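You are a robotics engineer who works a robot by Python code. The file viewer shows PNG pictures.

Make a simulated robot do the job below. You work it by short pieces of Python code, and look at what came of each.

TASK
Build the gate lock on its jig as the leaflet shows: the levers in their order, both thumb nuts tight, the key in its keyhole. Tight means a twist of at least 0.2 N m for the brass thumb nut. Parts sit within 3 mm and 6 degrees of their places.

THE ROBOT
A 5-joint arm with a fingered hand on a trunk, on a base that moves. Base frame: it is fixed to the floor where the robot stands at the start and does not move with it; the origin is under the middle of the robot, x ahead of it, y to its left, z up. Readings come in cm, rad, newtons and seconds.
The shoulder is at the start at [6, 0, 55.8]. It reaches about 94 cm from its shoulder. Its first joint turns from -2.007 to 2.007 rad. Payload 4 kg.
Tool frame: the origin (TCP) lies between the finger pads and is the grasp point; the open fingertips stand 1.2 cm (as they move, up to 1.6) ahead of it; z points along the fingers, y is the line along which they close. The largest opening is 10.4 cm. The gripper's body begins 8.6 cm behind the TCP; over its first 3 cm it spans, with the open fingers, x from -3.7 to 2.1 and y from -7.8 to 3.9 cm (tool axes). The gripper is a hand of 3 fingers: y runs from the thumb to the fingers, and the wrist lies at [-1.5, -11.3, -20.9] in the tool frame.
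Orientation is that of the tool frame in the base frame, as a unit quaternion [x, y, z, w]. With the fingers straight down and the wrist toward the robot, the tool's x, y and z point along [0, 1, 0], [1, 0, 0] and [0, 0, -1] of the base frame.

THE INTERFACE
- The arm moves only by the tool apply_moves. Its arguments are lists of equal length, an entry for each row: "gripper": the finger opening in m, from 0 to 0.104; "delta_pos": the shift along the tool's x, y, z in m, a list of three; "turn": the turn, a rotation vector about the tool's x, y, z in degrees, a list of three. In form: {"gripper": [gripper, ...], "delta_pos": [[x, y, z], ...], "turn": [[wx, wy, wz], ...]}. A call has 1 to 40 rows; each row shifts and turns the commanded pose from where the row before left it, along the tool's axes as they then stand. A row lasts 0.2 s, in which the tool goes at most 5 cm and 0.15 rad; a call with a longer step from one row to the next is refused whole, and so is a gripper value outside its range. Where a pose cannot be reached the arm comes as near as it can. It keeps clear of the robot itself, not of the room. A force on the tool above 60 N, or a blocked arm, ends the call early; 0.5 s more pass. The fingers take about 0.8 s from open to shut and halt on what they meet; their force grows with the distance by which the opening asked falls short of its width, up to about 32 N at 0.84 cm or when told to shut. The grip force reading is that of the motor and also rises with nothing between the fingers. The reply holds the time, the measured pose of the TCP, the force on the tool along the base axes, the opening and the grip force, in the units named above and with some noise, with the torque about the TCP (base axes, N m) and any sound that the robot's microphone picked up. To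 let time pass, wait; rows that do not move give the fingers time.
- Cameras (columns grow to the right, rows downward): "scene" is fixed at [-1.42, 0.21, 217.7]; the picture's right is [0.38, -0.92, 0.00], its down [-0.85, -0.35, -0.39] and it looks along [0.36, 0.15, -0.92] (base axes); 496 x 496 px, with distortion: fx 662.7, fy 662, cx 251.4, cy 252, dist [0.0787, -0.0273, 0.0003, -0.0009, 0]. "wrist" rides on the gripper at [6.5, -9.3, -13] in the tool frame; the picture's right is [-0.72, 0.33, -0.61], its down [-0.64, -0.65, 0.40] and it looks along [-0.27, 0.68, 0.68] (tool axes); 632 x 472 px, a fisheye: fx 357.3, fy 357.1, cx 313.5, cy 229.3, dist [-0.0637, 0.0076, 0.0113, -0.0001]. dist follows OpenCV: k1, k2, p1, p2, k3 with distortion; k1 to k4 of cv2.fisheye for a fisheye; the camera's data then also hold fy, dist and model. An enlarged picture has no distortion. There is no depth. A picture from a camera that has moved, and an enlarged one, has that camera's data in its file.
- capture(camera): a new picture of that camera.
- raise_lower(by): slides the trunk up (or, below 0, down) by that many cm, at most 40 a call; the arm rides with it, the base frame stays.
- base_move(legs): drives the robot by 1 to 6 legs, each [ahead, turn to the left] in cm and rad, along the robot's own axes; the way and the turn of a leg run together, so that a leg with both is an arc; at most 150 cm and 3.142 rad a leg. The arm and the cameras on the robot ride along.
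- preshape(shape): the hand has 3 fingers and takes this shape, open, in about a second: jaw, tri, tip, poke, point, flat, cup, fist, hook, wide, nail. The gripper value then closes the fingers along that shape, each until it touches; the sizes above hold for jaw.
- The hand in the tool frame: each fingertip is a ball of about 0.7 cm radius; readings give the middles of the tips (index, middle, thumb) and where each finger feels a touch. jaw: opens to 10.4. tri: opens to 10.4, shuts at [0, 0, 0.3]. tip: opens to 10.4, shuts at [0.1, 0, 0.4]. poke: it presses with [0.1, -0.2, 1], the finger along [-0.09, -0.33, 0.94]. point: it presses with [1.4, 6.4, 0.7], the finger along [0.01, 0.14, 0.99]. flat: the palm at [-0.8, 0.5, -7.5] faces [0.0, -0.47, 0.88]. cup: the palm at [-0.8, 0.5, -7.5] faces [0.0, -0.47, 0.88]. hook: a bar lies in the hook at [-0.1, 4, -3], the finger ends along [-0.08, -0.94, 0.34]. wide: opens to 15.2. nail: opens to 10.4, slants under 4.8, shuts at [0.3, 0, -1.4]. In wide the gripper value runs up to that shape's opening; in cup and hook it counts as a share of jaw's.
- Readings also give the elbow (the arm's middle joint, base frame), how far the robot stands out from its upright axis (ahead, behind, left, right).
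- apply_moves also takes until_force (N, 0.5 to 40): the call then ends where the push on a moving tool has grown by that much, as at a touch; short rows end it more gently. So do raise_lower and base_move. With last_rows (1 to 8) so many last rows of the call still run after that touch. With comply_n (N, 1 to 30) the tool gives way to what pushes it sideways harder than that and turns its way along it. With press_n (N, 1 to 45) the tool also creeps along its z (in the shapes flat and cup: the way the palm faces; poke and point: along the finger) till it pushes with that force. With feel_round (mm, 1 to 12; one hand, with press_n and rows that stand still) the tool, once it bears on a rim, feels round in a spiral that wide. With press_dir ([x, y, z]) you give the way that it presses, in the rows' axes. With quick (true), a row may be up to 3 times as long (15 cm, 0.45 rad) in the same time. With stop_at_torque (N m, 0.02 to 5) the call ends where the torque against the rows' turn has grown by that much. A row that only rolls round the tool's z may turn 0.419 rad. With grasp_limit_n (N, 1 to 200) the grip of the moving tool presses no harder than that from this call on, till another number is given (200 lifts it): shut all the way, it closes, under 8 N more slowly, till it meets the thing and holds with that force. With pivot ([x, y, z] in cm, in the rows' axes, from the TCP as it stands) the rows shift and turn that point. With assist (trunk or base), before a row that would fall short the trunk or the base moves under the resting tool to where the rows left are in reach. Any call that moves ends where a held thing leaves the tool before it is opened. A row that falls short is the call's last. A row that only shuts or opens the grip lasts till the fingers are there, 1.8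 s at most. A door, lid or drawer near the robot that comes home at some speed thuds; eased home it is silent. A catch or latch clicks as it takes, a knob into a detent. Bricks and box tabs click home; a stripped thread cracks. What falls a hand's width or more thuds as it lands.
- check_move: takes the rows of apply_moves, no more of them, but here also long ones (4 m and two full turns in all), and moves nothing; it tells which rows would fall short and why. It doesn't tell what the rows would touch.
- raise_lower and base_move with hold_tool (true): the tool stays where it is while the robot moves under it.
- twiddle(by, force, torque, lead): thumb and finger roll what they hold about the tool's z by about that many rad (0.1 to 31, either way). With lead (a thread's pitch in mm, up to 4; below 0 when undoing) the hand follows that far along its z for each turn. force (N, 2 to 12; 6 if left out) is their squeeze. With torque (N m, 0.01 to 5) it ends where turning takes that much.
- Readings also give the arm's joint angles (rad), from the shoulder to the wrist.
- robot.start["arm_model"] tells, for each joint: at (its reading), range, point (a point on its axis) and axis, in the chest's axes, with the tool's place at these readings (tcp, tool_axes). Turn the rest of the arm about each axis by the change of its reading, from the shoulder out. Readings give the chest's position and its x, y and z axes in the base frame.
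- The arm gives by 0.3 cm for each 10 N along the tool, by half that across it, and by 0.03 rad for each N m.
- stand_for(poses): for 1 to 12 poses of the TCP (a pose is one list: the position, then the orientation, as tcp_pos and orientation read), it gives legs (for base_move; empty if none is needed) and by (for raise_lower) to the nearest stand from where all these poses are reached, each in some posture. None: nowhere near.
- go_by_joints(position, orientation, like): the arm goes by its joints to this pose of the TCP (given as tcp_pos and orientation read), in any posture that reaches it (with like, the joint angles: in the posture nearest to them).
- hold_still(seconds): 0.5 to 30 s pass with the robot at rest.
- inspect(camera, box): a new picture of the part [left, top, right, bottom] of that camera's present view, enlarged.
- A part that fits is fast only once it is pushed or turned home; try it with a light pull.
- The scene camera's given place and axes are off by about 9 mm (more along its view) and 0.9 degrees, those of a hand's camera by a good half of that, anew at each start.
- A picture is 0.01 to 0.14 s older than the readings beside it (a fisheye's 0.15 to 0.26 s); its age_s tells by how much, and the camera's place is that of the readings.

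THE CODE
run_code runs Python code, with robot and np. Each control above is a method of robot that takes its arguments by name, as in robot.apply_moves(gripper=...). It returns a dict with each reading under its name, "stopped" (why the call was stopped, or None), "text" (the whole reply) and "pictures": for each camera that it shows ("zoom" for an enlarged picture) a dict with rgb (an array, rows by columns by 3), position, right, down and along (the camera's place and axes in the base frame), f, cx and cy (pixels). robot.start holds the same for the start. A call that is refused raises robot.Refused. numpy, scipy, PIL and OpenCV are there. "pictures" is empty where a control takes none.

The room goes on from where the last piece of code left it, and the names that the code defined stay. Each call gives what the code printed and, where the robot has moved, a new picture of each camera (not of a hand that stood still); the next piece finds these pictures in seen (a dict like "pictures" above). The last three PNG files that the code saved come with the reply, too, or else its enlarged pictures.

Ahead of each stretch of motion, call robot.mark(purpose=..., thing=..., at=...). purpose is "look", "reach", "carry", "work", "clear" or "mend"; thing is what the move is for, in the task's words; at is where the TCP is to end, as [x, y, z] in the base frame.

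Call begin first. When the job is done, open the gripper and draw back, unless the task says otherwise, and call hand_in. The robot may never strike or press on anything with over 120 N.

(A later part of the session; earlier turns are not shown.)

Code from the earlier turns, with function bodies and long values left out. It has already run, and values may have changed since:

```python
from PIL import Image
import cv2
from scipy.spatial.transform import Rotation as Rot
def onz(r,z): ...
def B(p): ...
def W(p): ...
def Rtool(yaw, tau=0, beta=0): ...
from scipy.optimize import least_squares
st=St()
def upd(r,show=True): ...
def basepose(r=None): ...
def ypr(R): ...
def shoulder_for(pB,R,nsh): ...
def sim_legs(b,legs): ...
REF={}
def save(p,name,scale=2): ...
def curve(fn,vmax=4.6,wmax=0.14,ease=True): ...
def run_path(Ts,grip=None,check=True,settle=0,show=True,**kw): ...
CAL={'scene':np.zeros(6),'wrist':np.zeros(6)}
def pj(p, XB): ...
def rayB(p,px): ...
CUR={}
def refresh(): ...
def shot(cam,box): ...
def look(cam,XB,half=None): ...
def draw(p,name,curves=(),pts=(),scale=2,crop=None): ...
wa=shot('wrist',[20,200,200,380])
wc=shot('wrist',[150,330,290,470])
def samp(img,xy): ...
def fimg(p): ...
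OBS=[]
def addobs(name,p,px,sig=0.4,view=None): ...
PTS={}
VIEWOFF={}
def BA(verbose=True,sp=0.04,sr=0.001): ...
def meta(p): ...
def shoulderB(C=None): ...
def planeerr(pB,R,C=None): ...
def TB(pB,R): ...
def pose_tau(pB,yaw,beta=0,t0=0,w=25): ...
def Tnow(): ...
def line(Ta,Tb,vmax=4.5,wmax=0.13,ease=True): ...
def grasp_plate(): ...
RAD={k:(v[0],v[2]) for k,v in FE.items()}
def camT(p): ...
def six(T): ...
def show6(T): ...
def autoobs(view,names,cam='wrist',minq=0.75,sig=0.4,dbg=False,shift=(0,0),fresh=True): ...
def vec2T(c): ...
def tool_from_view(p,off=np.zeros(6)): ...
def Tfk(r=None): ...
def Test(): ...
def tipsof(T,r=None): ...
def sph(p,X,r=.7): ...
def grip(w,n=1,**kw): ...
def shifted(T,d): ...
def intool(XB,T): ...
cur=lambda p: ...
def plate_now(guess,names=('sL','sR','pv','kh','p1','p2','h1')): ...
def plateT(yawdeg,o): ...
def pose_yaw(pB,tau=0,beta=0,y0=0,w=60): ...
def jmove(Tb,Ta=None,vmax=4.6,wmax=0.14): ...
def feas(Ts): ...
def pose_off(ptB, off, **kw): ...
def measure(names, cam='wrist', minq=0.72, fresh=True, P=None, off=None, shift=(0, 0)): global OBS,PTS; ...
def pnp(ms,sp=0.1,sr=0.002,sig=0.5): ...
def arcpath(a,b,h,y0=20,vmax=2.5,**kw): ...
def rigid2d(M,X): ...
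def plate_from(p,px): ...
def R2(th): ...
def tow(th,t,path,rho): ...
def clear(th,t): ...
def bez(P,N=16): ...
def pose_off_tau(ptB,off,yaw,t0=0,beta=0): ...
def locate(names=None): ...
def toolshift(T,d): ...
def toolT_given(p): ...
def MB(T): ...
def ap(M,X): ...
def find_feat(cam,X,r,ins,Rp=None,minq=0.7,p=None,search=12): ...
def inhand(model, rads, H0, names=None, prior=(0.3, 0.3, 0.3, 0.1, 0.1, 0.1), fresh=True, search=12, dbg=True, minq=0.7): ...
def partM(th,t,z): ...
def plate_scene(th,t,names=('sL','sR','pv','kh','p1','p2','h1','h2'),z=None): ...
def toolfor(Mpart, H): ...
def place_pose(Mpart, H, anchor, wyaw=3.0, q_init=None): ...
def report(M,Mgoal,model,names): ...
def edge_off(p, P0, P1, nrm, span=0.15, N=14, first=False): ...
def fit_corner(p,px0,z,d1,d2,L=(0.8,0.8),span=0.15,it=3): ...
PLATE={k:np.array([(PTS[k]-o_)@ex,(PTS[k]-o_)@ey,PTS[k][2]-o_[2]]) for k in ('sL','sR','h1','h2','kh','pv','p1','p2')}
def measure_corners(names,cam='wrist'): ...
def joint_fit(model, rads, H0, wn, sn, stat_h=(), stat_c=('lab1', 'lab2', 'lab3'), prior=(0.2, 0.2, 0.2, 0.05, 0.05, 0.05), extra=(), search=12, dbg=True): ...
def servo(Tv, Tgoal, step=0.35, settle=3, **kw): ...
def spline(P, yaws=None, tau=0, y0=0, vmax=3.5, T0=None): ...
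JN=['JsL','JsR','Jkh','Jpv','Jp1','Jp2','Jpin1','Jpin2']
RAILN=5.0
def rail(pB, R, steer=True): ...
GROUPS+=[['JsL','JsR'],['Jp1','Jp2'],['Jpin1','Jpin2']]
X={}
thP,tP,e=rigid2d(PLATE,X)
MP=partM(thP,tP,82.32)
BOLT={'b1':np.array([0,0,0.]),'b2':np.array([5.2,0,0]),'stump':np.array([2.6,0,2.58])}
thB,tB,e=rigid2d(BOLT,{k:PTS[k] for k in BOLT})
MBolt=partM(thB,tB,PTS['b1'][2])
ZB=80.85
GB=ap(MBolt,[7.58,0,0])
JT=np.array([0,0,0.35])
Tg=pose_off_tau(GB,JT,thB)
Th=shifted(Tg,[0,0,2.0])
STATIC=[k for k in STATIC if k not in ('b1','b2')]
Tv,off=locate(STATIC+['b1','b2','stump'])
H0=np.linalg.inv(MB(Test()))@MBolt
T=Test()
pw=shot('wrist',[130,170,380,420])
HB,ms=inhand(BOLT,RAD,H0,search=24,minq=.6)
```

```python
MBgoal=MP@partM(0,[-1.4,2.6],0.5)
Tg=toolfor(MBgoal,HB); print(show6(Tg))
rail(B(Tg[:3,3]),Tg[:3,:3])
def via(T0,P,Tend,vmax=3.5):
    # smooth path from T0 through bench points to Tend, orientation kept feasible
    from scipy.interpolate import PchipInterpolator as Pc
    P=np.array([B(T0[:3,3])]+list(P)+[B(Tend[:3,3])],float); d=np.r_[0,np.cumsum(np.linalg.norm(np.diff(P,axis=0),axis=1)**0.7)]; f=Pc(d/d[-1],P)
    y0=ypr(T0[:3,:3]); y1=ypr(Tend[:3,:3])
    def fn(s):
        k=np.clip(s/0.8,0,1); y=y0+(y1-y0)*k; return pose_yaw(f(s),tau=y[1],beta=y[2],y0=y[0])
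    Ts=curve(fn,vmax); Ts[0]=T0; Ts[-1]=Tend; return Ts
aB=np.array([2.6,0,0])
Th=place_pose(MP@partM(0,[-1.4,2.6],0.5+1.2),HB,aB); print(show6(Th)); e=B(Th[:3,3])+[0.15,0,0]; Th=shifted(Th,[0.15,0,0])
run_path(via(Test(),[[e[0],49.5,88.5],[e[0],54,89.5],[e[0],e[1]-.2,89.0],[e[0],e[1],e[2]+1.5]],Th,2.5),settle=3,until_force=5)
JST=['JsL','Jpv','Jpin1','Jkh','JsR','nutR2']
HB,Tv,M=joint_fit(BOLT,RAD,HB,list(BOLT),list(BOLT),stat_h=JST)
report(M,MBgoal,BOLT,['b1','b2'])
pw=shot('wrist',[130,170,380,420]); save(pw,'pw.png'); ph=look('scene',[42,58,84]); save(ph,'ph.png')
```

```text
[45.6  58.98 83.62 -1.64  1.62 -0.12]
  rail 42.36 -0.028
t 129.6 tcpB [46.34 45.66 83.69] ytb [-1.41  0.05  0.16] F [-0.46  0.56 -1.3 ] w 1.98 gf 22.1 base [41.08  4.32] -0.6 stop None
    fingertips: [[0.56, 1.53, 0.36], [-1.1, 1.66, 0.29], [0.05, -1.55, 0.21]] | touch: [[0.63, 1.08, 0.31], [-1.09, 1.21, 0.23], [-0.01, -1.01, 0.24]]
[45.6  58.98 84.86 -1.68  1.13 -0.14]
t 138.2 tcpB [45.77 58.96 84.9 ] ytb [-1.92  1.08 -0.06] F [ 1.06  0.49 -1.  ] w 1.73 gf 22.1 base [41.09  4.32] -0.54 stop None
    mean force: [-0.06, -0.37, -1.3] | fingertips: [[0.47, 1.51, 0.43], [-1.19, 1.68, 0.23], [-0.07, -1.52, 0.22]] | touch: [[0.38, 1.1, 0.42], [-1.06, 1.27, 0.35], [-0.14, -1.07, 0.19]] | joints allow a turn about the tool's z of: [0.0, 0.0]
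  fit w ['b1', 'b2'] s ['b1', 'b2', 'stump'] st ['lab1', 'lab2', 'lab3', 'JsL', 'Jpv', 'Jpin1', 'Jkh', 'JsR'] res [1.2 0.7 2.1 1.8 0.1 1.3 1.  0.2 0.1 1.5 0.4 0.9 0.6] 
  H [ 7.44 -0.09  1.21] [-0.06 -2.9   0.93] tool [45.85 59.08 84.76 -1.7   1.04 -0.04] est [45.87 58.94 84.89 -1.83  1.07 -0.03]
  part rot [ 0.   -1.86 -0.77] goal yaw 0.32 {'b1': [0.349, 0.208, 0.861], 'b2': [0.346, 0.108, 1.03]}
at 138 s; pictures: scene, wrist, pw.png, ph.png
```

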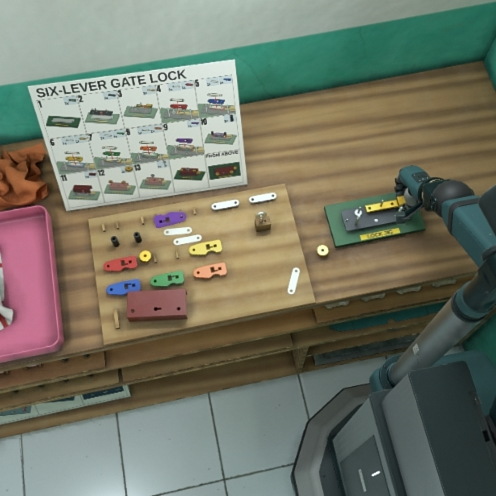

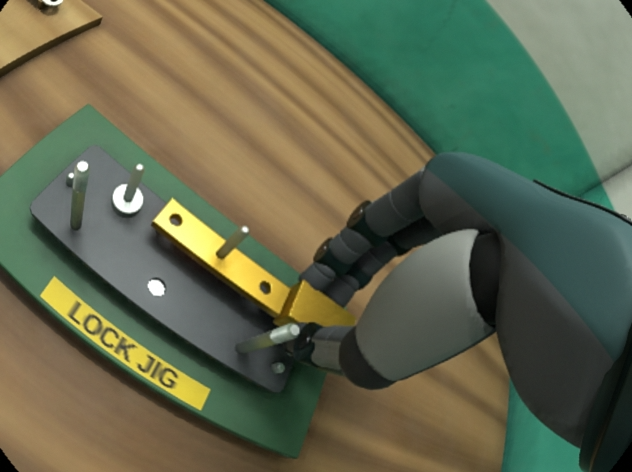

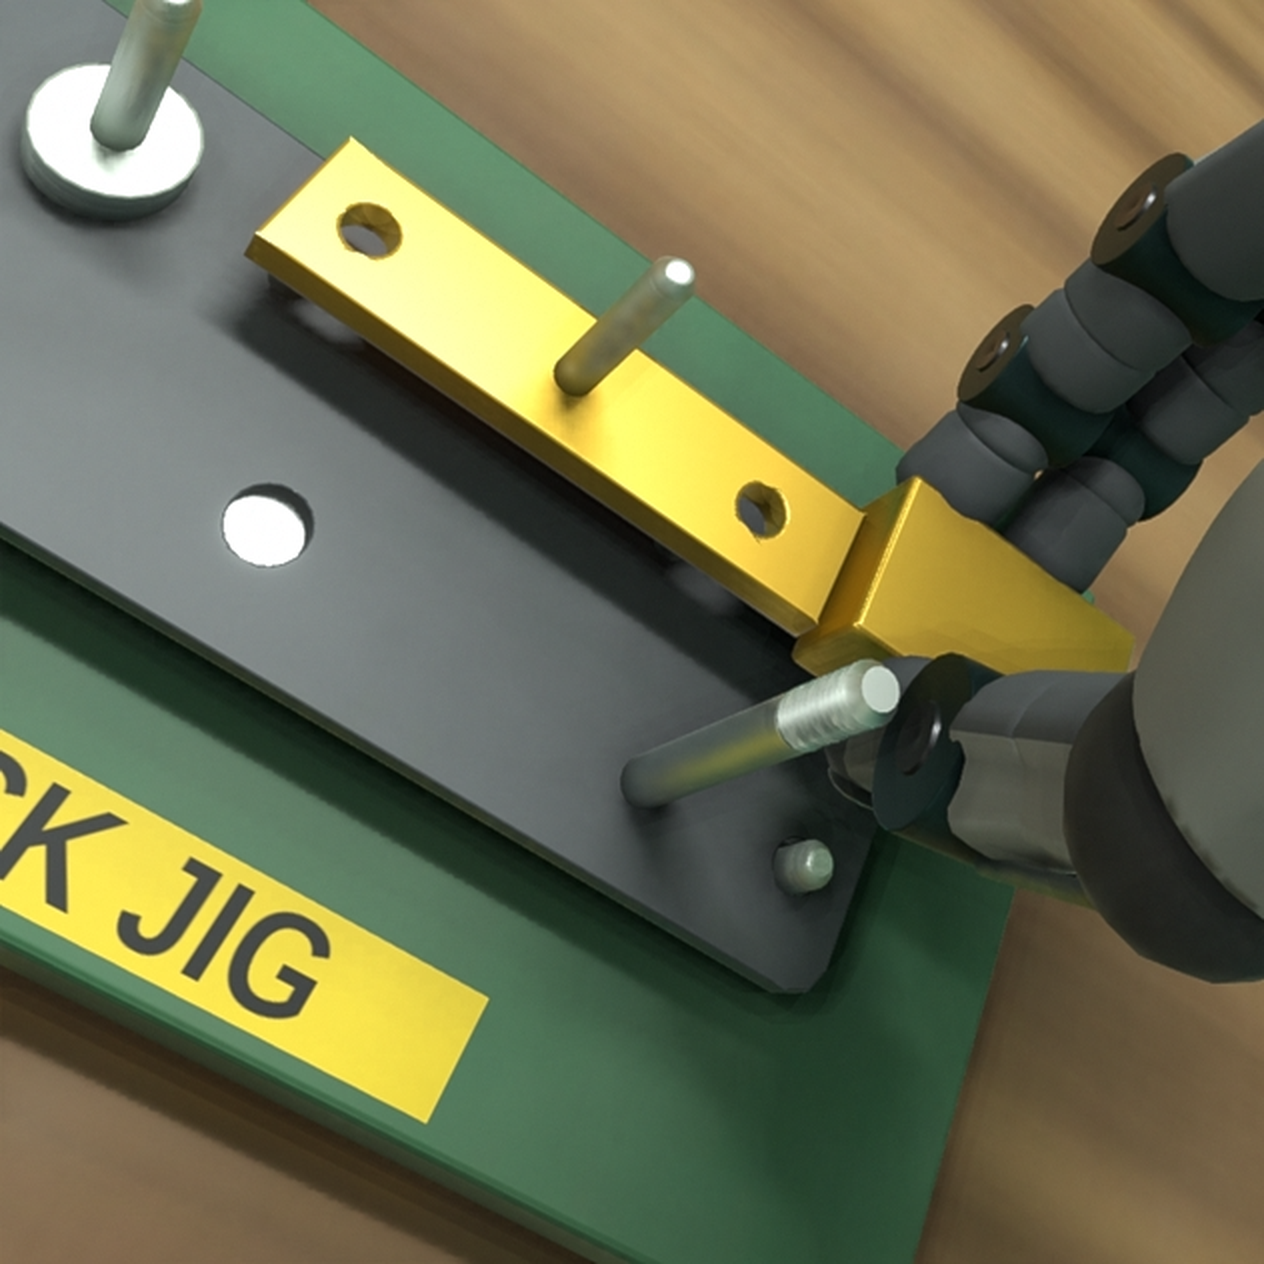

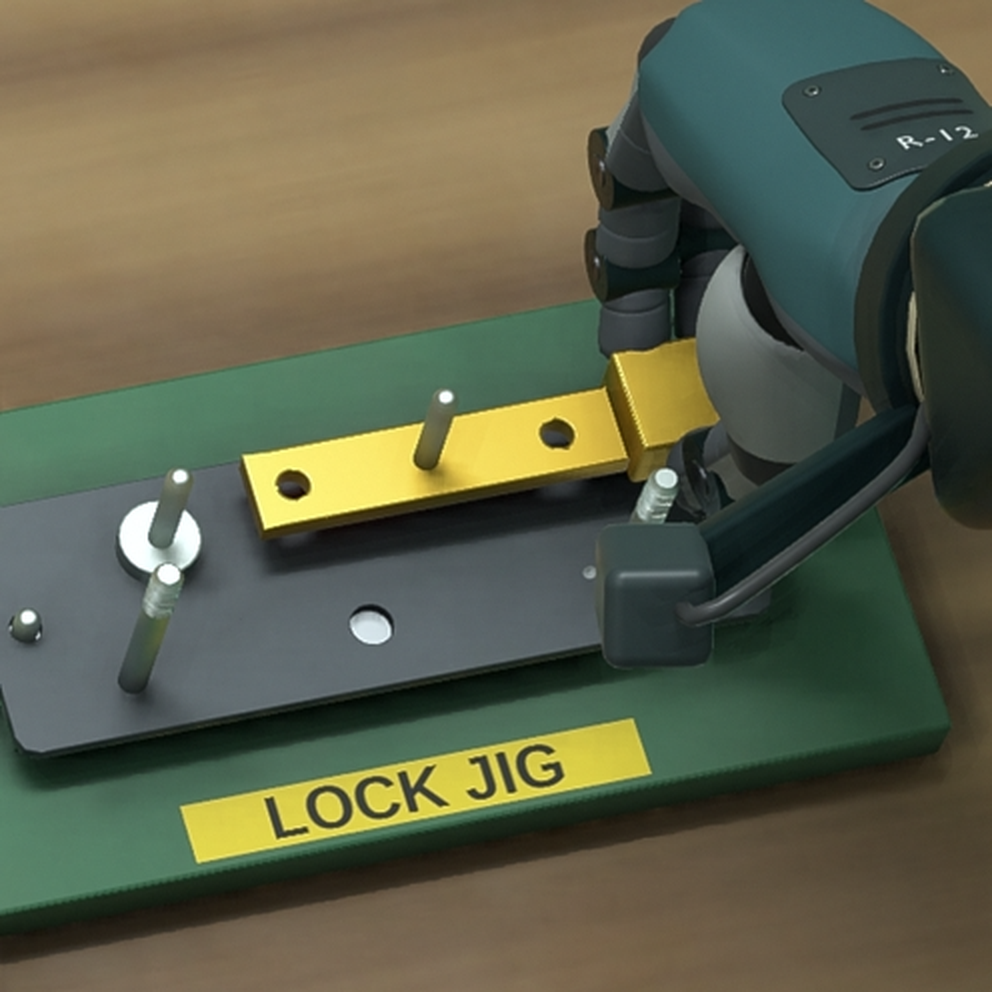

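```python
def hover_goal(Mgoal,H,model,keys,dz,wyaw=6):
    a=np.mean([model[k] for k in keys],axis=0); T=place_pose(Mgoal,H,a,wyaw); M=MB(T)@H
    low=min(ap(M,model[k])[2]-ap(Mgoal,model[k])[2] for k in keys); return shifted(T,[0,0,dz-low])
Th=hover_goal(MBgoal,HB,BOLT,['b1','b2'],0.58); print(show6(Th))
servo(Tv,Th)
HB,Tv,M=joint_fit(BOLT,RAD,HB,list(BOLT),list(BOLT),stat_h=JST)
report(M,MBgoal,BOLT,['b1','b2'])
pw=shot('wrist',[130,170,380,420]); save(pw,'pw.png',1)
```

```text
[45.49 59.01 84.54 -0.65  0.51 -0.  ]
t 139.3 tcpB [45.46 58.99 84.74] ytb [-0.8   0.71  0.12] F [ 0.35 -0.73 -1.2 ] w 1.73 gf 22.1 base [41.09  4.32] -0.54 stop None
    mean force: [0.38, 0.27, -1.37] | fingertips: [[0.47, 1.51, 0.43], [-1.19, 1.68, 0.23], [-0.07, -1.52, 0.22]] | touch: [[0.38, 1.09, 0.44], [-1.1, 1.24, 0.29], [-0.14, -1.11, 0.19]] | joints allow a turn about the tool's z of: [0.0, 0.0]
  fit w ['b1', 'b2'] s ['b1', 'b2', 'stump'] st ['lab1', 'lab2', 'lab3', 'JsL', 'Jpv', 'Jpin1', 'Jkh', 'JsR'] res [0.5 0.8 1.4 1.4 0.3 0.8 0.7 0.5 0.1 0.9 0.2 1.5 0.7] 
  H [ 7.42 -0.13  1.24] [-0.45 -3.06  1.29] tool [45.52 59.04 84.55 -0.75  0.59  0.04] est [45.53 58.92 84.66 -0.79  0.58  0.14]
  part rot [-0.48 -2.47  0.55] goal yaw 0.32 {'b1': [0.038, -0.002, 0.568], 'b2': [0.033, 0.018, 0.792]}
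at 139 s; pictures: scene, wrist, pw.png
```

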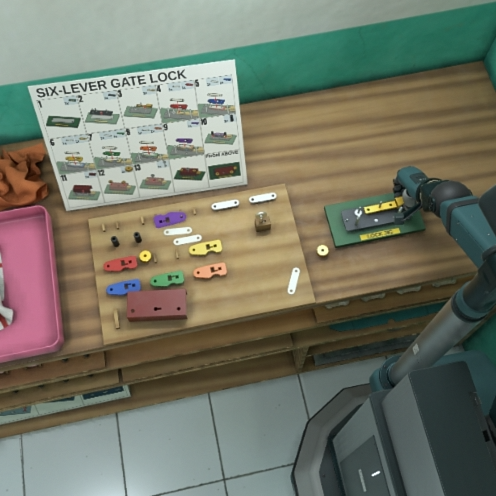

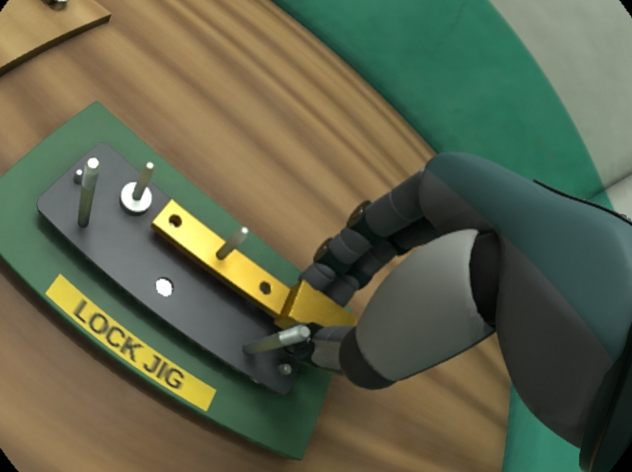

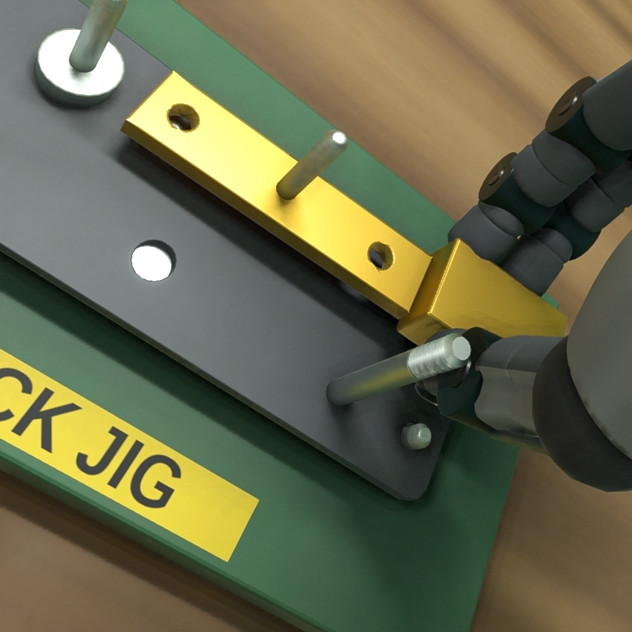

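```python
T1=shifted(Tv,[-0.03,0,-0.12]); T2=shifted(T1,[0,0,-0.95])
run_path([Tv]+line(T1,T2,0.12,ease=False),until_force=4.5,check=False)
upd(robot.hold_still(seconds=0.5))
HB,Tv,M=joint_fit(BOLT,RAD,HB,list(BOLT),list(BOLT),stat_h=JST,search=30)
report(M,MBgoal,BOLT,['b1','b2'])
pw=shot('wrist',[130,170,380,420]); save(pw,'pw.png')
```

```text
t 141.9 tcpB [45.42 59.01 83.9 ] ytb [-0.8   0.82  0.18] F [ 1.83  0.2  -0.7 ] w 1.78 gf 22.0 base [41.1   4.31] -0.55 stop stopped in row 9: the force on the tool changed by as much as was asked; the commanded pose now lies on the row's line, as far along as the tool got
    fingertips: [[0.47, 1.51, 0.43], [-1.19, 1.68, 0.23], [-0.07, -1.52, 0.22]] | touch: [[0.37, 1.15, 0.46], [-1.09, 1.21, 0.27], [-0.16, -1.08, 0.23]] | joints allow a turn about the tool's z of: [0.0, 0.0] | stopped in row 9: the force on the tool changed by as much as was asked; the commanded pose now lies on the row's line, as far along as the tool got
t 142.5 tcpB [45.47 59.03 83.88] ytb [-0.8   0.82  0.18] F [ 3.54 -0.49  0.  ] w 1.81 gf 21.3 base [41.12  4.31] -0.55 stop None
    mean force: [0.5, -1.93, 0.11] | fingertips: [[0.61, 1.48, 0.45], [-1.19, 1.68, 0.23], [-0.07, -1.52, 0.22]] | touch: [[0.56, 1.12, 0.41], [-1.05, 1.18, 0.31], [-0.04, -1.06, 0.16]]
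  fit w ['b1', 'b2', 'stump'] s ['b1', 'b2', 'stump'] st ['lab1', 'lab2', 'lab3', 'JsL', 'Jpv', 'Jpin1', 'Jkh', 'JsR'] res [0.7 2.4 1.6 3.  1.9 3.  1.8 2.  2.5 2.3 1.9 2.8 4.8 3.7] 
  H [ 7.43 -0.11  1.01] [ 0.02 -0.98  1.42] tool [45.41 59.05 83.63 -0.59  1.16  0.2 ] est [45.47 58.91 83.84 -0.92  0.74  0.13]
  part rot [-0.16  0.19  0.82] goal yaw 0.32 {'b1': [-0.088, 0.008, -0.049], 'b2': [-0.089, 0.053, -0.066]}
at 143 s; pictures: scene, wrist, pw.png
```

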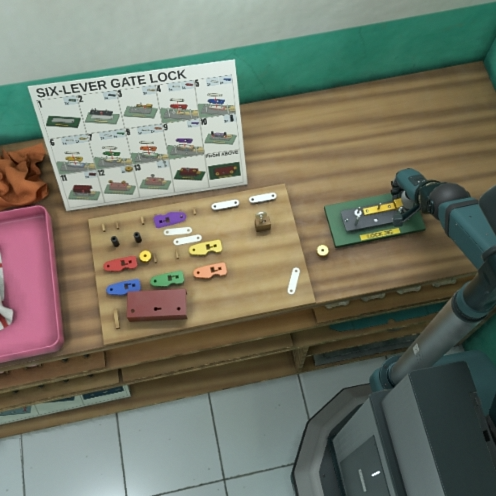

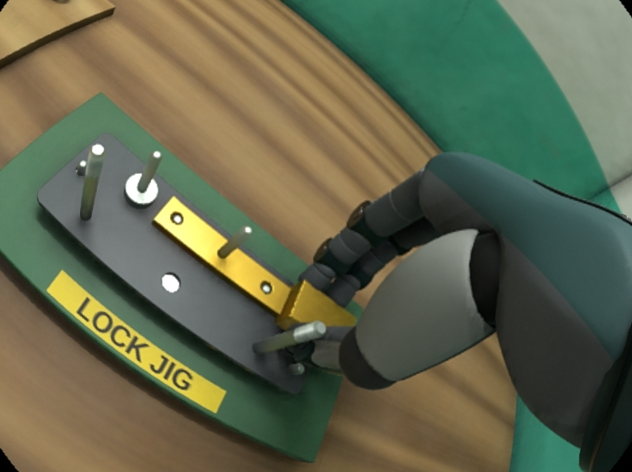

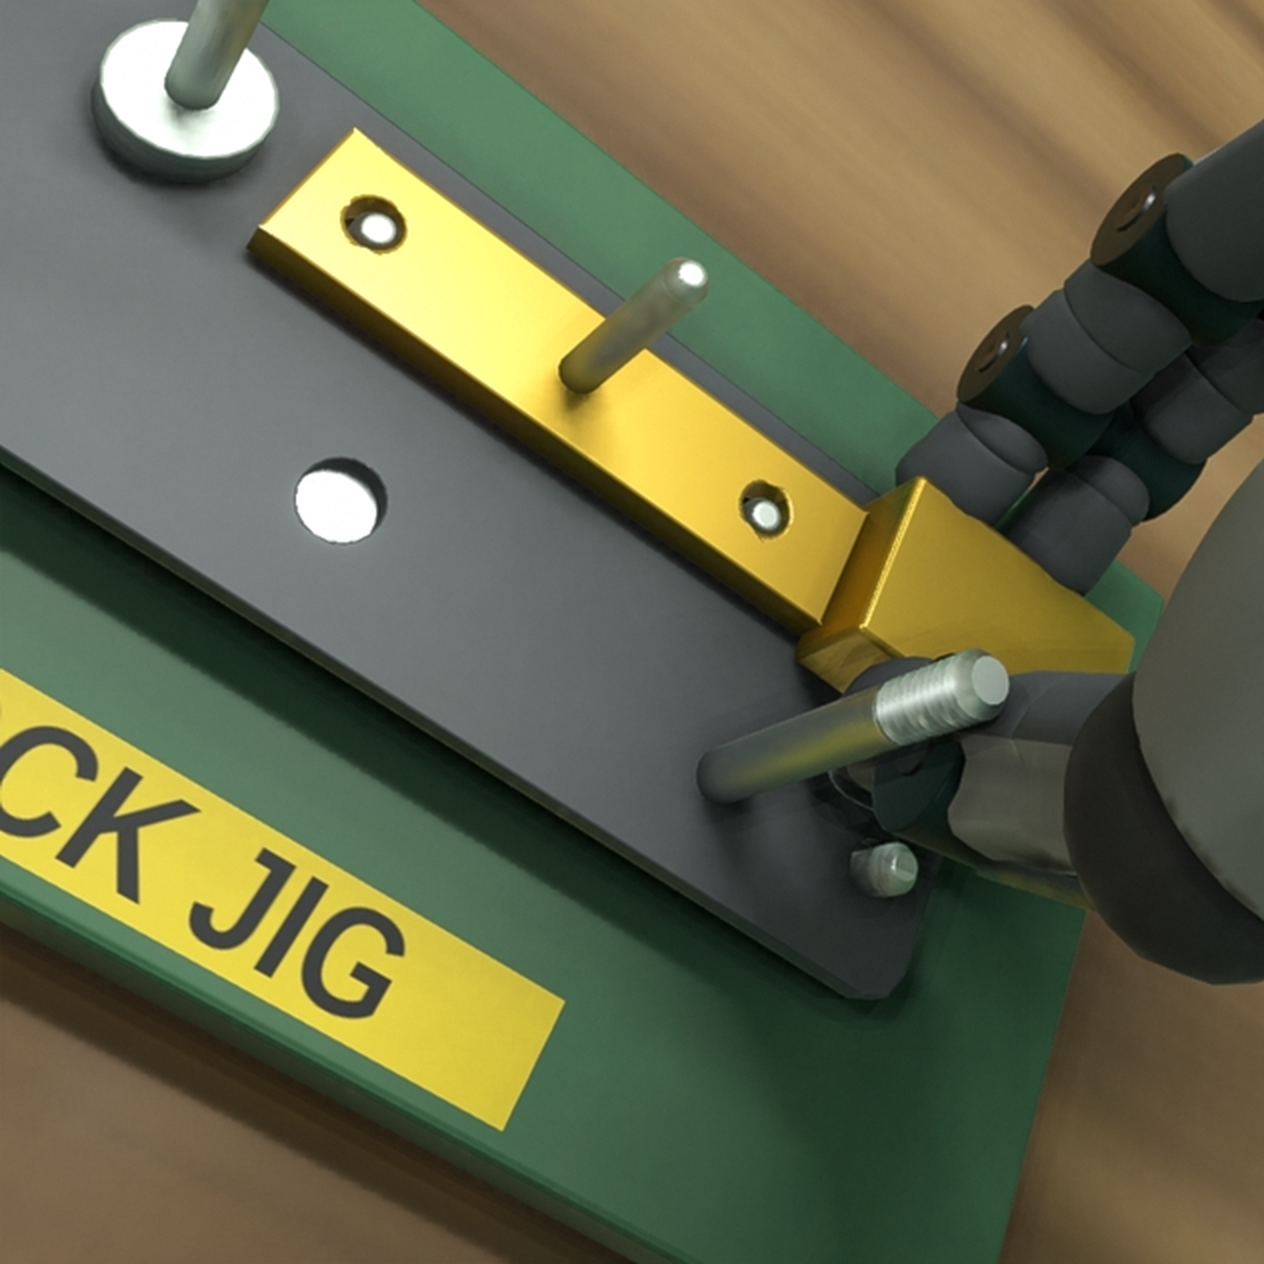

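```python
robot.mark(purpose='clear',thing='bolt',at=list(map(float,W([45.7,58,90.5]))))
grip(0.029,1,grasp_limit_n=200)
T=Test(); c0=B(T[:3,3])
Tend=pose_yaw(np.array([45.7,58.0,90.8]))
run_path(via(T,[c0+[0.1,0,1.2],c0+[0.2,0,4.5]],Tend,2.5),settle=1)
def rectify(p,z,box,res=0.02):
    us=np.arange(box[0],box[2],res); ns=np.arange(box[3],box[1],-res); U,N=np.meshgrid(us,ns)
    xy=pj(p,np.c_[U.ravel(),N.ravel(),np.full(U.size,z)]).reshape(*U.shape,2).astype(np.float32)
    return cv2.remap(p['rgb'],xy[...,0],xy[...,1],cv2.INTER_CUBIC)
LEV={}
for k,p in (('red',REF['c']),('blue',REF['c']),('green',REF['c']),('yellow',REF['b']),('orange',REF['d']),('purple',REF['b'])):
    print(k,PTS[k])
ims=[]
for k,p in (('red',REF['c']),('blue',REF['c']),('yellow',REF['b']),('orange',REF['d']),('purple',REF['b']),('green',REF['d'])):
    c=PTS[k]; bx=[c[0]-1.5,c[1]-2.2,c[0]+7,c[1]+2.2] if k!='purple' else [c[0]-7,c[1]-2.2,c[0]+1.5,c[1]+2.2]
    im=rectify(p,c[2],bx,0.015).copy()[:293,:566]
    for i in range(-7,8):
        x=int((c[0]+i-bx[0])/0.015); cv2.line(im,(x,0),(x,8),(255,255,255),1)
    for i in range(-2,3):
        y=int((bx[3]-c[1]-i)/0.015); cv2.line(im,(0,y),(8,y),(255,255,255),1)
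    ims.append(im)
Image.fromarray(np.vstack([np.hstack(ims[i:i+2]) for i in (0,2,4)])).save('lev.png')
```

```text
t 143.7 tcpB [45.47 59.04 83.85] ytb [-0.8   0.82  0.18] F [-0.7  -0.49 -0.6 ] w 2.93 gf 0.1 base [41.08  4.32] -0.53 stop None
    mean force: [0.58, -0.51, -0.04] | fingertips: [[0.6, 2.1, 0.44], [-1.12, 2.12, 0.25], [0.0, -2.19, 0.3]] | joints allow a turn about the tool's z of: [0.0, 0.0]
t 145.1 tcpB [45.75 57.97 90.91] ytb [-0.23  0.11 -0.2 ] F [0.  0.  0.3] w 2.98 gf 0.1 base [41.09  4.32] -0.54 stop None
    fingertips: [[0.6, 2.1, 0.44], [-1.12, 2.12, 0.25], [0.0, -2.19, 0.3]] | joints allow a turn about the tool's z of: [0.0, 0.0]
red [-21.19  57.88  81.88]
blue [-21.18  52.27  81.88]
green [-11.67  52.29  81.87]
yellow [-2.17 57.91 81.87]
orange [-2.16 52.31 81.88]
purple [-3.49 66.65 81.71]
at 145 s; pictures: scene, wrist, lev.png
```

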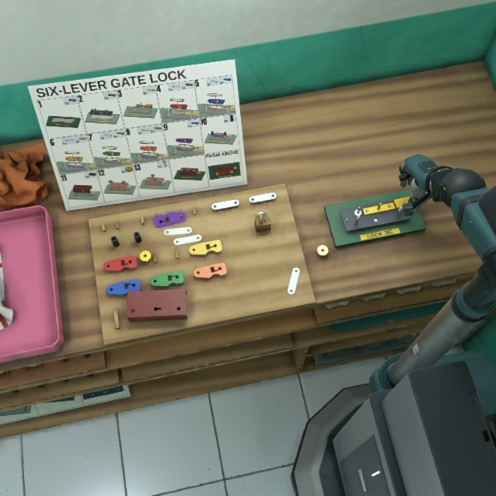

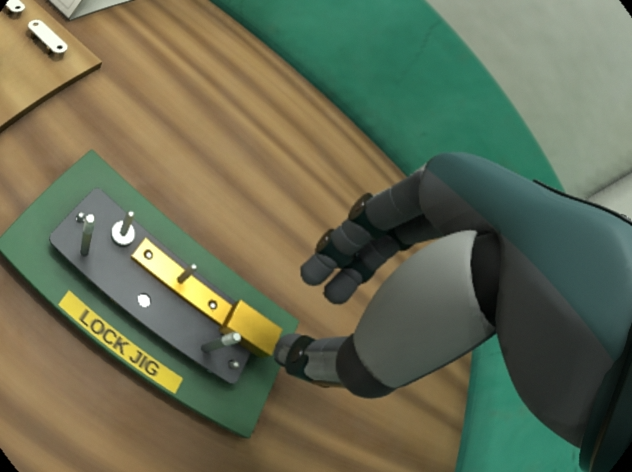

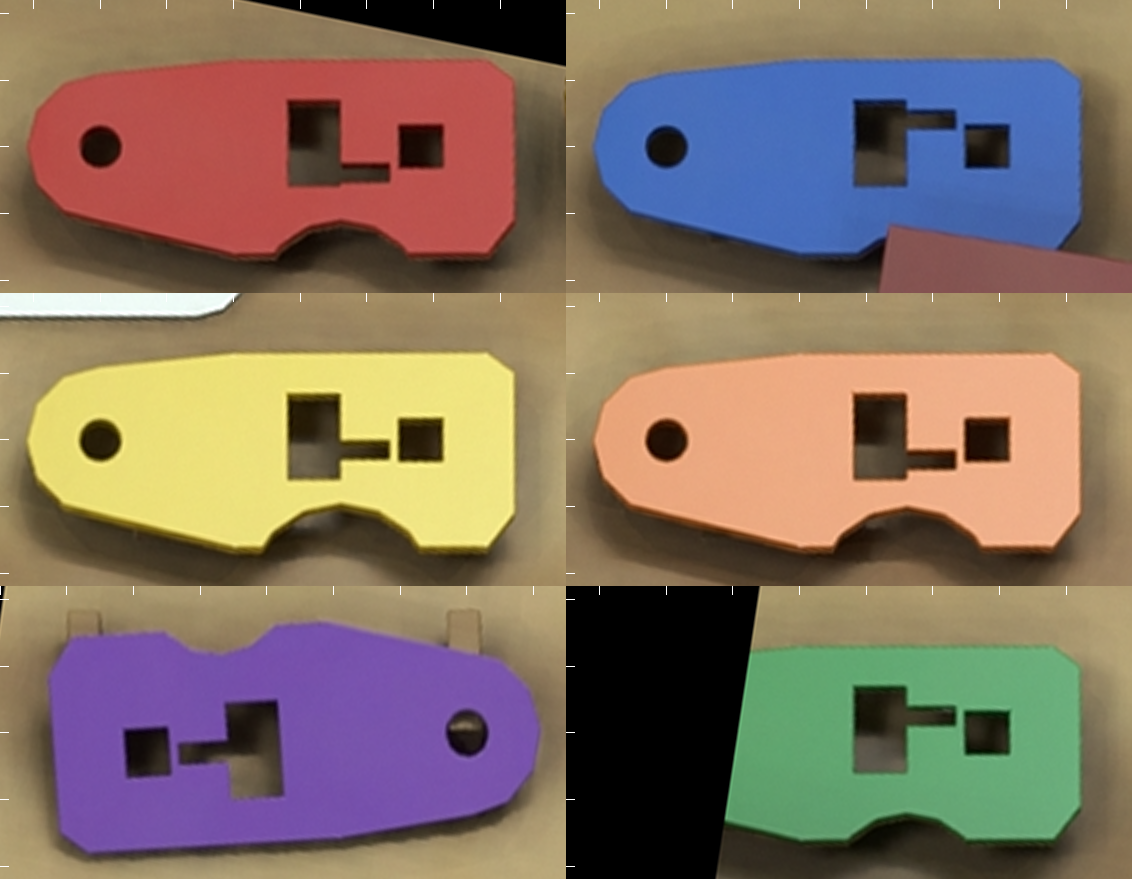

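```python
def poly_samples(P,inside_is_part=True,step=0.12,margin=0.08,closed=False):
    # samples on a polyline; normal points away from the part's top face (polyline runs counter-clockwise round what it encloses)
    P=np.array(P,float); out=[]
    for a,b in zip(P,np.r_[P[1:],P[:1]] if closed else P[1:]):
        L=np.linalg.norm(b-a); d=(b-a)/L; nn=np.array([d[1],-d[0]])*(1 if inside_is_part else -1)
        for s in np.linspace(margin,L-margin,max(2,int(L/step))): out.append([*(a+d*s),0,*nn,0])
    return out
def circle_samples(c,r,N=24):
    return [[c[0]+r*np.cos(a),c[1]+r*np.sin(a),0,-np.cos(a),-np.sin(a),0] for a in np.linspace(0,2*np.pi,N,endpoint=False)]
LEVER=np.array(poly_samples([(5.8,1.3),(2.0,1.3),(0,1.1)])+poly_samples([(6.2,-1.1),(6.2,1.0)])+poly_samples([(-0.55,-0.95),(2.0,-1.6),(2.35,-1.6)])+poly_samples([(4.85,-1.6),(5.8,-1.6)])
    +poly_samples([(4.48,-.32),(5.12,-.32),(5.12,.32),(4.48,.32)],False,step=.08)+poly_samples([(3.6,.7),(2.8,.7),(2.8,-.6),(3.6,-.6)],False)+circle_samples((0,0),.315))
def edge_meas(p,M,Sm,span,colour=None):
    img=fimg(p); P=ap(M,Sm[:,:3]); Nn=Sm[:,3:]@M[:3,:3].T; t=np.linspace(-span,span,33)
    xy=pj(p,(P[:,None]+t[None,:,None]*Nn[:,None]).reshape(-1,3)).reshape(len(P),len(t),2); h,w=img.shape[:2]
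    okb=(xy.min((1,2))>2)&(xy[...,0].max(1)<w-3)&(xy[...,1].max(1)<h-3)
    c=samp(img,xy); cin=c[:,:3].mean(1); ch=cin/(cin.sum(1,keepdims=True)+1)
    ok=okb&(colour(cin) if colour else True)
    g=np.linalg.norm(np.gradient(c,axis=1),axis=2); pxstep=np.linalg.norm(xy[:,1]-xy[:,0],axis=1); idx=[];Q=[];NN=[]
    Tn=np.cross(M[:3,2],Nn); tp=pj(p,P+0.05*Tn)-pj(p,P); tp/=np.linalg.norm(tp,axis=1,keepdims=True)
    for i in np.where(ok)[0]:
        gi=g[i]; m=gi.max()
        if m/pxstep[i]<4: continue
        pk=[k for k in range(2,len(t)-1) if gi[k]>=gi[k-1] and gi[k]>gi[k+1] and gi[k]>max(0.22*m,3.5*pxstep[i])]
        if not pk: continue
        j=pk[0]; lo=hi=j
        while lo>0 and gi[lo-1]>0.6*gi[j] and gi[lo-1]<=gi[lo]: lo-=1
        while hi<len(t)-1 and gi[hi+1]>0.6*gi[j] and gi[hi+1]<=gi[hi]: hi+=1
        w_=gi[lo:hi+1]-0.6*gi[j]+1e-6; idx.append(i); Q.append(w_@xy[i,lo:hi+1]/w_.sum()); NN.append([-tp[i,1],tp[i,0]])
    return np.array(idx,int),np.array(Q).reshape(-1,2),np.array(NN).reshape(-1,2)
def hue_test(h0,tol,smin=0.2,vmin=45):
    def f(c):
        hsv=cv2.cvtColor((c[None]/255).astype(np.float32),cv2.COLOR_RGB2HSV)[0]; d=np.abs((hsv[:,0]-h0+180)%360-180)
        return (d<tol)&(hsv[:,1]>smin)&(hsv[:,2]*255>vmin)
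    return f
def white_test(c): return (c.min(1)>95)&((c.max(1)-c.min(1))/c.max(1)<0.2)
COL={'red':hue_test(358,12,.4),'blue':hue_test(222,18,.35),'yellow':hue_test(53,9,.4,110),'green':hue_test(138,22,.3),'orange':hue_test(20,10,.35,110),'purple':hue_test(272,18,.3),'shim':white_test}
def fit_part(Sm,M0,pics,colour,prior=(.3,.3,.3,.1,.1,.1),spans=(.25,.15,.08,.06),offs=None,dbg=True,cen=None):
    # edge fit of a flat part; wrist pictures are taken with the view offset offs
    cen=Sm[:,:3].mean(0) if cen is None else cen; Cn=np.eye(4); Cn[:3,3]=cen; x=np.zeros(6); pics=[withoff(p,offs) for p in pics]
    Mof=lambda x:M0@Cn@vec2T(x)@np.linalg.inv(Cn)
    for sp in spans:
        E=[(p,*edge_meas(p,Mof(x),Sm,sp,colour)) for p in pics]; E=[e for e in E if len(e[1])>3]
        def f(x):
            M=Mof(x); return np.concatenate([((pj(p,ap(M,Sm[i,:3]))-Q)*NN).sum(1)/(0.6 if p['cam']=='scene' else 1.2) for p,i,Q,NN in E]+[x/np.array(prior)*2])
        s=least_squares(f,x,x_scale=np.array(prior),loss='cauchy',f_scale=max(1.0,sp*15)); x=s.x
    res=np.abs(s.fun[:-6]); M=Mof(x)
    if dbg: print('  edges',[len(e[1]) for e in E],'of',len(Sm),'inl',round((res<1.5).mean(),2),'med',np.median(res).round(2),'pos',M[:3,3],'rot',np.degrees(Rot.from_matrix(M[:3,:3]).as_euler('xyz')))
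    return M,E
def withoff(p,off):
    if off is None or p['cam']!='wrist': return p
    T=camT(p)@vec2T(CAL['wrist']+off)@np.linalg.inv(vec2T(CAL['wrist'])); fimg(p)
    return dict(p,position=T[:3,3],right=T[:3,0],down=T[:3,1],along=T[:3,2])
def showfit(E,M,Sm,name):
    ims=[]
    for p,i,Q,NN in E:
        im=draw(p,None,scale=1.5 if p['cam']=='wrist' else 1.5*632/496)
        sc=im.shape[0]/p['rgb'].shape[0]
        for x in pj(p,ap(M,Sm[:,:3])): cv2.circle(im,tuple(np.round(((x+.5)*sc-.5)*16).astype(int).tolist()),20,(255,0,255),-1,cv2.LINE_AA,4)
        ims.append(im[:947,:947])
    Image.fromarray(np.hstack(ims)).save(name)
ML={}
for k,p in (('red',[REF['c'],wa]),('blue',[REF['c'],wa]),('yellow',[REF['b'],wa]),('orange',[REF['d'],wc]),('green',[REF['c'],REF['d'],wa])):
    print(k); ML[k],E=fit_part(LEVER,partM(0,PTS[k][:2],PTS[k][2]),p,COL[k],offs=VIEWOFF['v1'],prior=(.1,.1,.02,.003,.003,.02))
    if k=='red': showfit(E,ML[k],LEVER,'lev.png')
NOTCH={'red':-1.1,'yellow':-0.95,'orange':-1.0,'green':-1.25,'blue':-1.2,'purple':-1.25}
def lever_grasp(k,M,x=3.6): return ap(M,[x,(1.3+NOTCH[k])/2,-0.11])
robot.mark(purpose='reach',thing='red lever',at=list(map(float,W(lever_grasp('red',ML['red'])+[0,0,.3]))))
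rail(lever_grasp('red',ML['red']),Rtool(0))
```

```text
red
  edges [161, 150] of 162 inl 0.98 med 0.15 pos [-21.19  57.88  81.88] rot [-0.    0.01  0.1 ]
blue
  edges [155, 159] of 162 inl 1.0 med 0.1 pos [-21.17  52.28  81.88] rot [0.01 0.02 0.12]
yellow
  edges [162, 159] of 162 inl 1.0 med 0.15 pos [-2.16 57.9  81.87] rot [-0.    0.    0.13]
orange
  edges [162, 162] of 162 inl 1.0 med 0.26 pos [-2.15 52.3  81.87] rot [-0.54  0.03  0.13]
green
  edges [124, 114, 157] of 162 inl 0.98 med 0.26 pos [-11.67  52.28  81.87] rot [-1.5   0.02  0.02]
  rail -63.16 0.021
t 148.4 tcpB [-18.01  57.67  90.84] ytb [ 1.66  0.05 -0.36] F [-0.86  0.34  0.1 ] w 2.98 gf 0.0 base [-20.63   3.96] 1.5 stop None
    fingertips: [[0.6, 2.1, 0.44], [-1.12, 2.12, 0.25], [0.0, -2.19, 0.3]]
at 148 s; pictures: scene, wrist, lev.png
```

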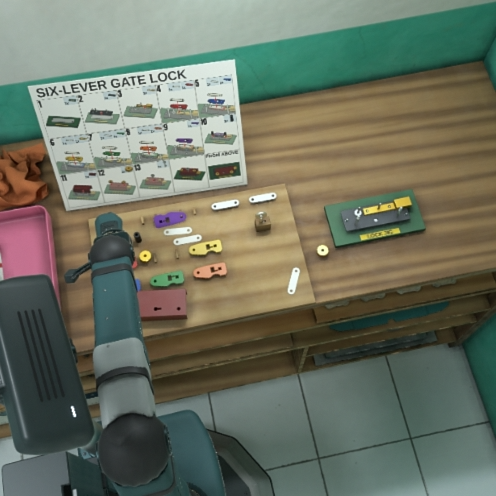

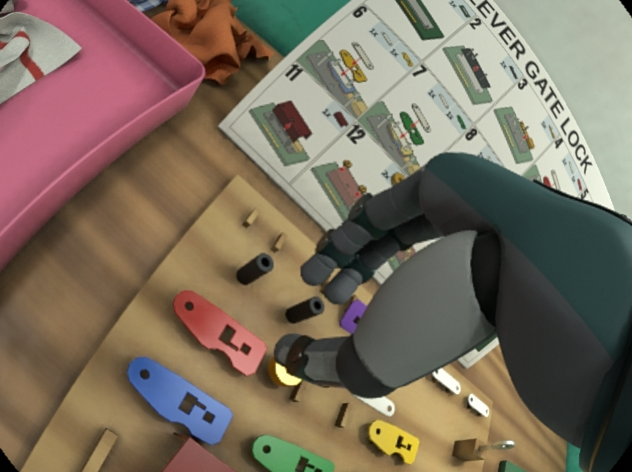

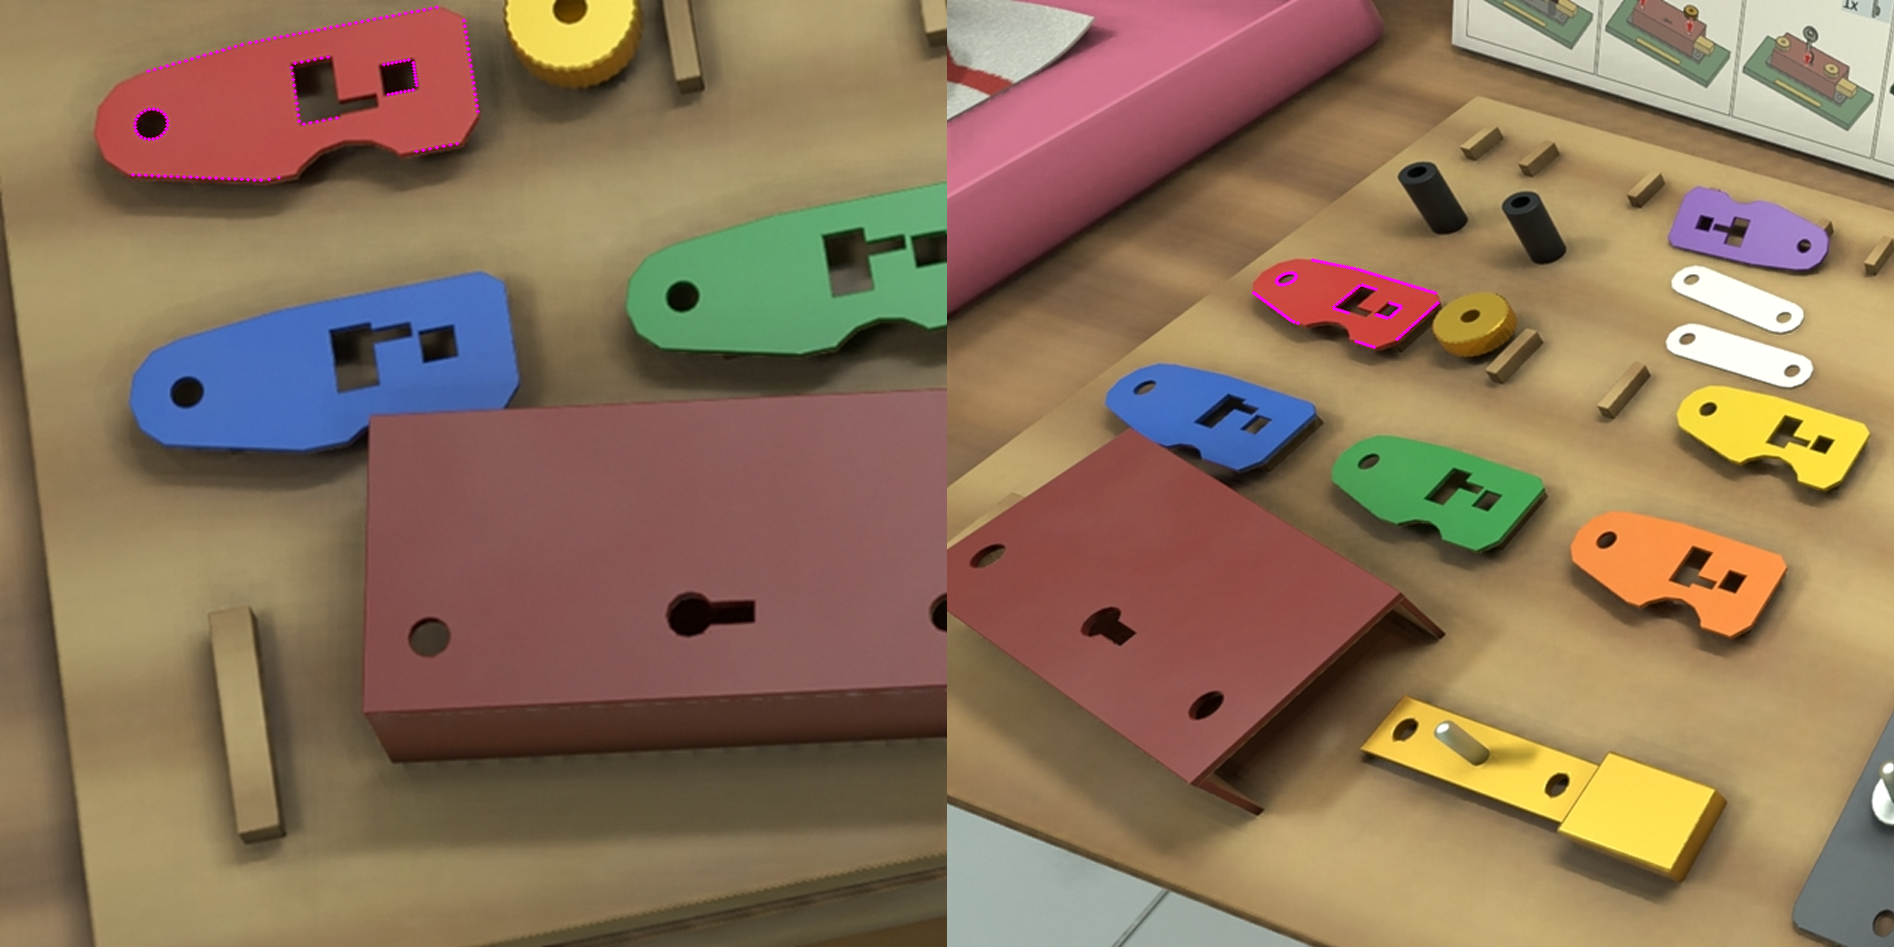

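```python
def fit_part(Sm,M0,pics,colour,prior=(.3,.3,.3,.1,.1,.1),spans=(.25,.15,.08,.06),offs=None,dbg=True,cen=None):
    cen=Sm[:,:3].mean(0) if cen is None else cen; Cn=np.eye(4); Cn[:3,3]=cen; x=np.zeros(6); pics=[withoff(p,offs) for p in pics]
    Mof=lambda x:M0@Cn@vec2T(x)@np.linalg.inv(Cn)
    for sp in spans:
        E=[(p,*edge_meas(p,Mof(x),Sm,sp,colour)) for p in pics]; E=[e for e in E if len(e[1])>3]; fs=max(1.0,sp*15)
        def data(x):
            M=Mof(x); return np.concatenate([((pj(p,ap(M,Sm[i,:3]))-Q)*NN).sum(1)/(0.6 if p['cam']=='scene' else 1.2) for p,i,Q,NN in E])
        def f(x):
            e=data(x); return np.r_[np.sign(e)*fs*np.sqrt(np.log1p((e/fs)**2)),x/np.array(prior)*2]
        x=least_squares(f,x,x_scale=np.array(prior)).x
    res=np.abs(data(x)); M=Mof(x)
    if dbg: print('  edges',[len(e[1]) for e in E],'of',len(Sm),'inl',round((res<1.5).mean(),2),'med',np.median(res).round(2),'pos',M[:3,3],'rot',np.degrees(Rot.from_matrix(M[:3,:3]).as_euler('xyz')))
    st.fitq=((res<1.5).sum(),np.median(res)); return M,E
for k in ML: ML[k]=partM(0.11,ML[k][:2,3],81.875)
PTS['Jstump']=ap(MP,[1.2,2.6,3.08]); RAD['Jstump']=(.125,1)
def jig_update(names=('JsL','JsR','Jpv','Jstump','Jkh'),name='jig.png'):
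    refresh(); p=shot('scene',[335,173,418,256])
    for k in names:
        f=find_feat('scene',PTS[k],*RAD[k],p=p,search=6)
        if f:
            X=onz(rayB(p,f[1]),PTS[k][2]); print('  ',k,X,'moved',(X-PTS[k])[:2]); PTS[k]=X
        else: print('  ',k,'not seen')
    save(p,name); return p
PTS['JsL'][2]=PTS['JsR'][2]=86.93; PTS['Jkh'][2]=82.32
jig_update()
JT=np.array([0,0,0.29]); BL=-1.8
def lever_pose(k,M,x=3.6): return pose_off_tau(lever_grasp(k,M,x),JT,np.degrees(np.arctan2(M[1,0],M[0,0])),beta=BL)
Tg=lever_pose('red',ML['red']); print(show6(Tg))
Th=shifted(Tg,[0,-0.1,1.6])
run_path(via(Test(),[B(Th[:3,3])+[0,-0.1,3]],Th,2.0),0.030,settle=3)
Tv,off=locate(STATIC)
pw=look('wrist',ap(ML['red'],[2.6,0,0]),75); M,E=fit_part(LEVER,ML['red'],[pw],COL['red'],offs=off,prior=(.1,.1,.1,.003,.003,.01)); save(pw,'pw.png')
print(tipsof(Tv))
```

```text
JsL [34.59 56.37 86.93] moved [-0.07 -0.01]
   JsR [44.21 56.43 86.93] moved [-0.07 -0.01]
   Jpv [35.76 59.   85.38] moved [-0.07 -0.01]
   Jstump [40.5  59.02 85.4 ] moved [-0.14  0.  ]
   Jkh [39.39 56.6  82.32] moved [-0.07 -0.02]
[-17.58  57.98  82.05   0.08   1.05  -1.8 ]
t 150.0 tcpB [-17.52  57.94  83.67] ytb [ 0.27  0.9  -1.73] F [-0.6   0.53  0.6 ] w 3.09 gf 0.0 base [-20.6    3.96] 1.5 stop None
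    mean force: [0.22, 0.03, 0.09] | fingertips: [[0.61, 2.22, 0.37], [-1.08, 2.14, 0.27], [0.0, -2.19, 0.3]] | joints allow a turn about the tool's z of: [0.0, 0.0]
  loc 7 res 0.69 vision [-17.53  57.79  83.78   0.32   0.91  -1.9 ] est [-17.52  57.9   83.71   0.3    0.86  -1.75]
  edges [136] of 162 inl 0.83 med 0.57 pos [-21.19  57.91  81.84] rot [-0.03  0.03 -0.18]
[array([-18.16,  60.02,  83.5 ]), array([-16.47,  59.95,  83.57]), array([-17.52,  55.61,  83.41])]
at 150 s; pictures: scene, wrist, jig.png, pw.png
```

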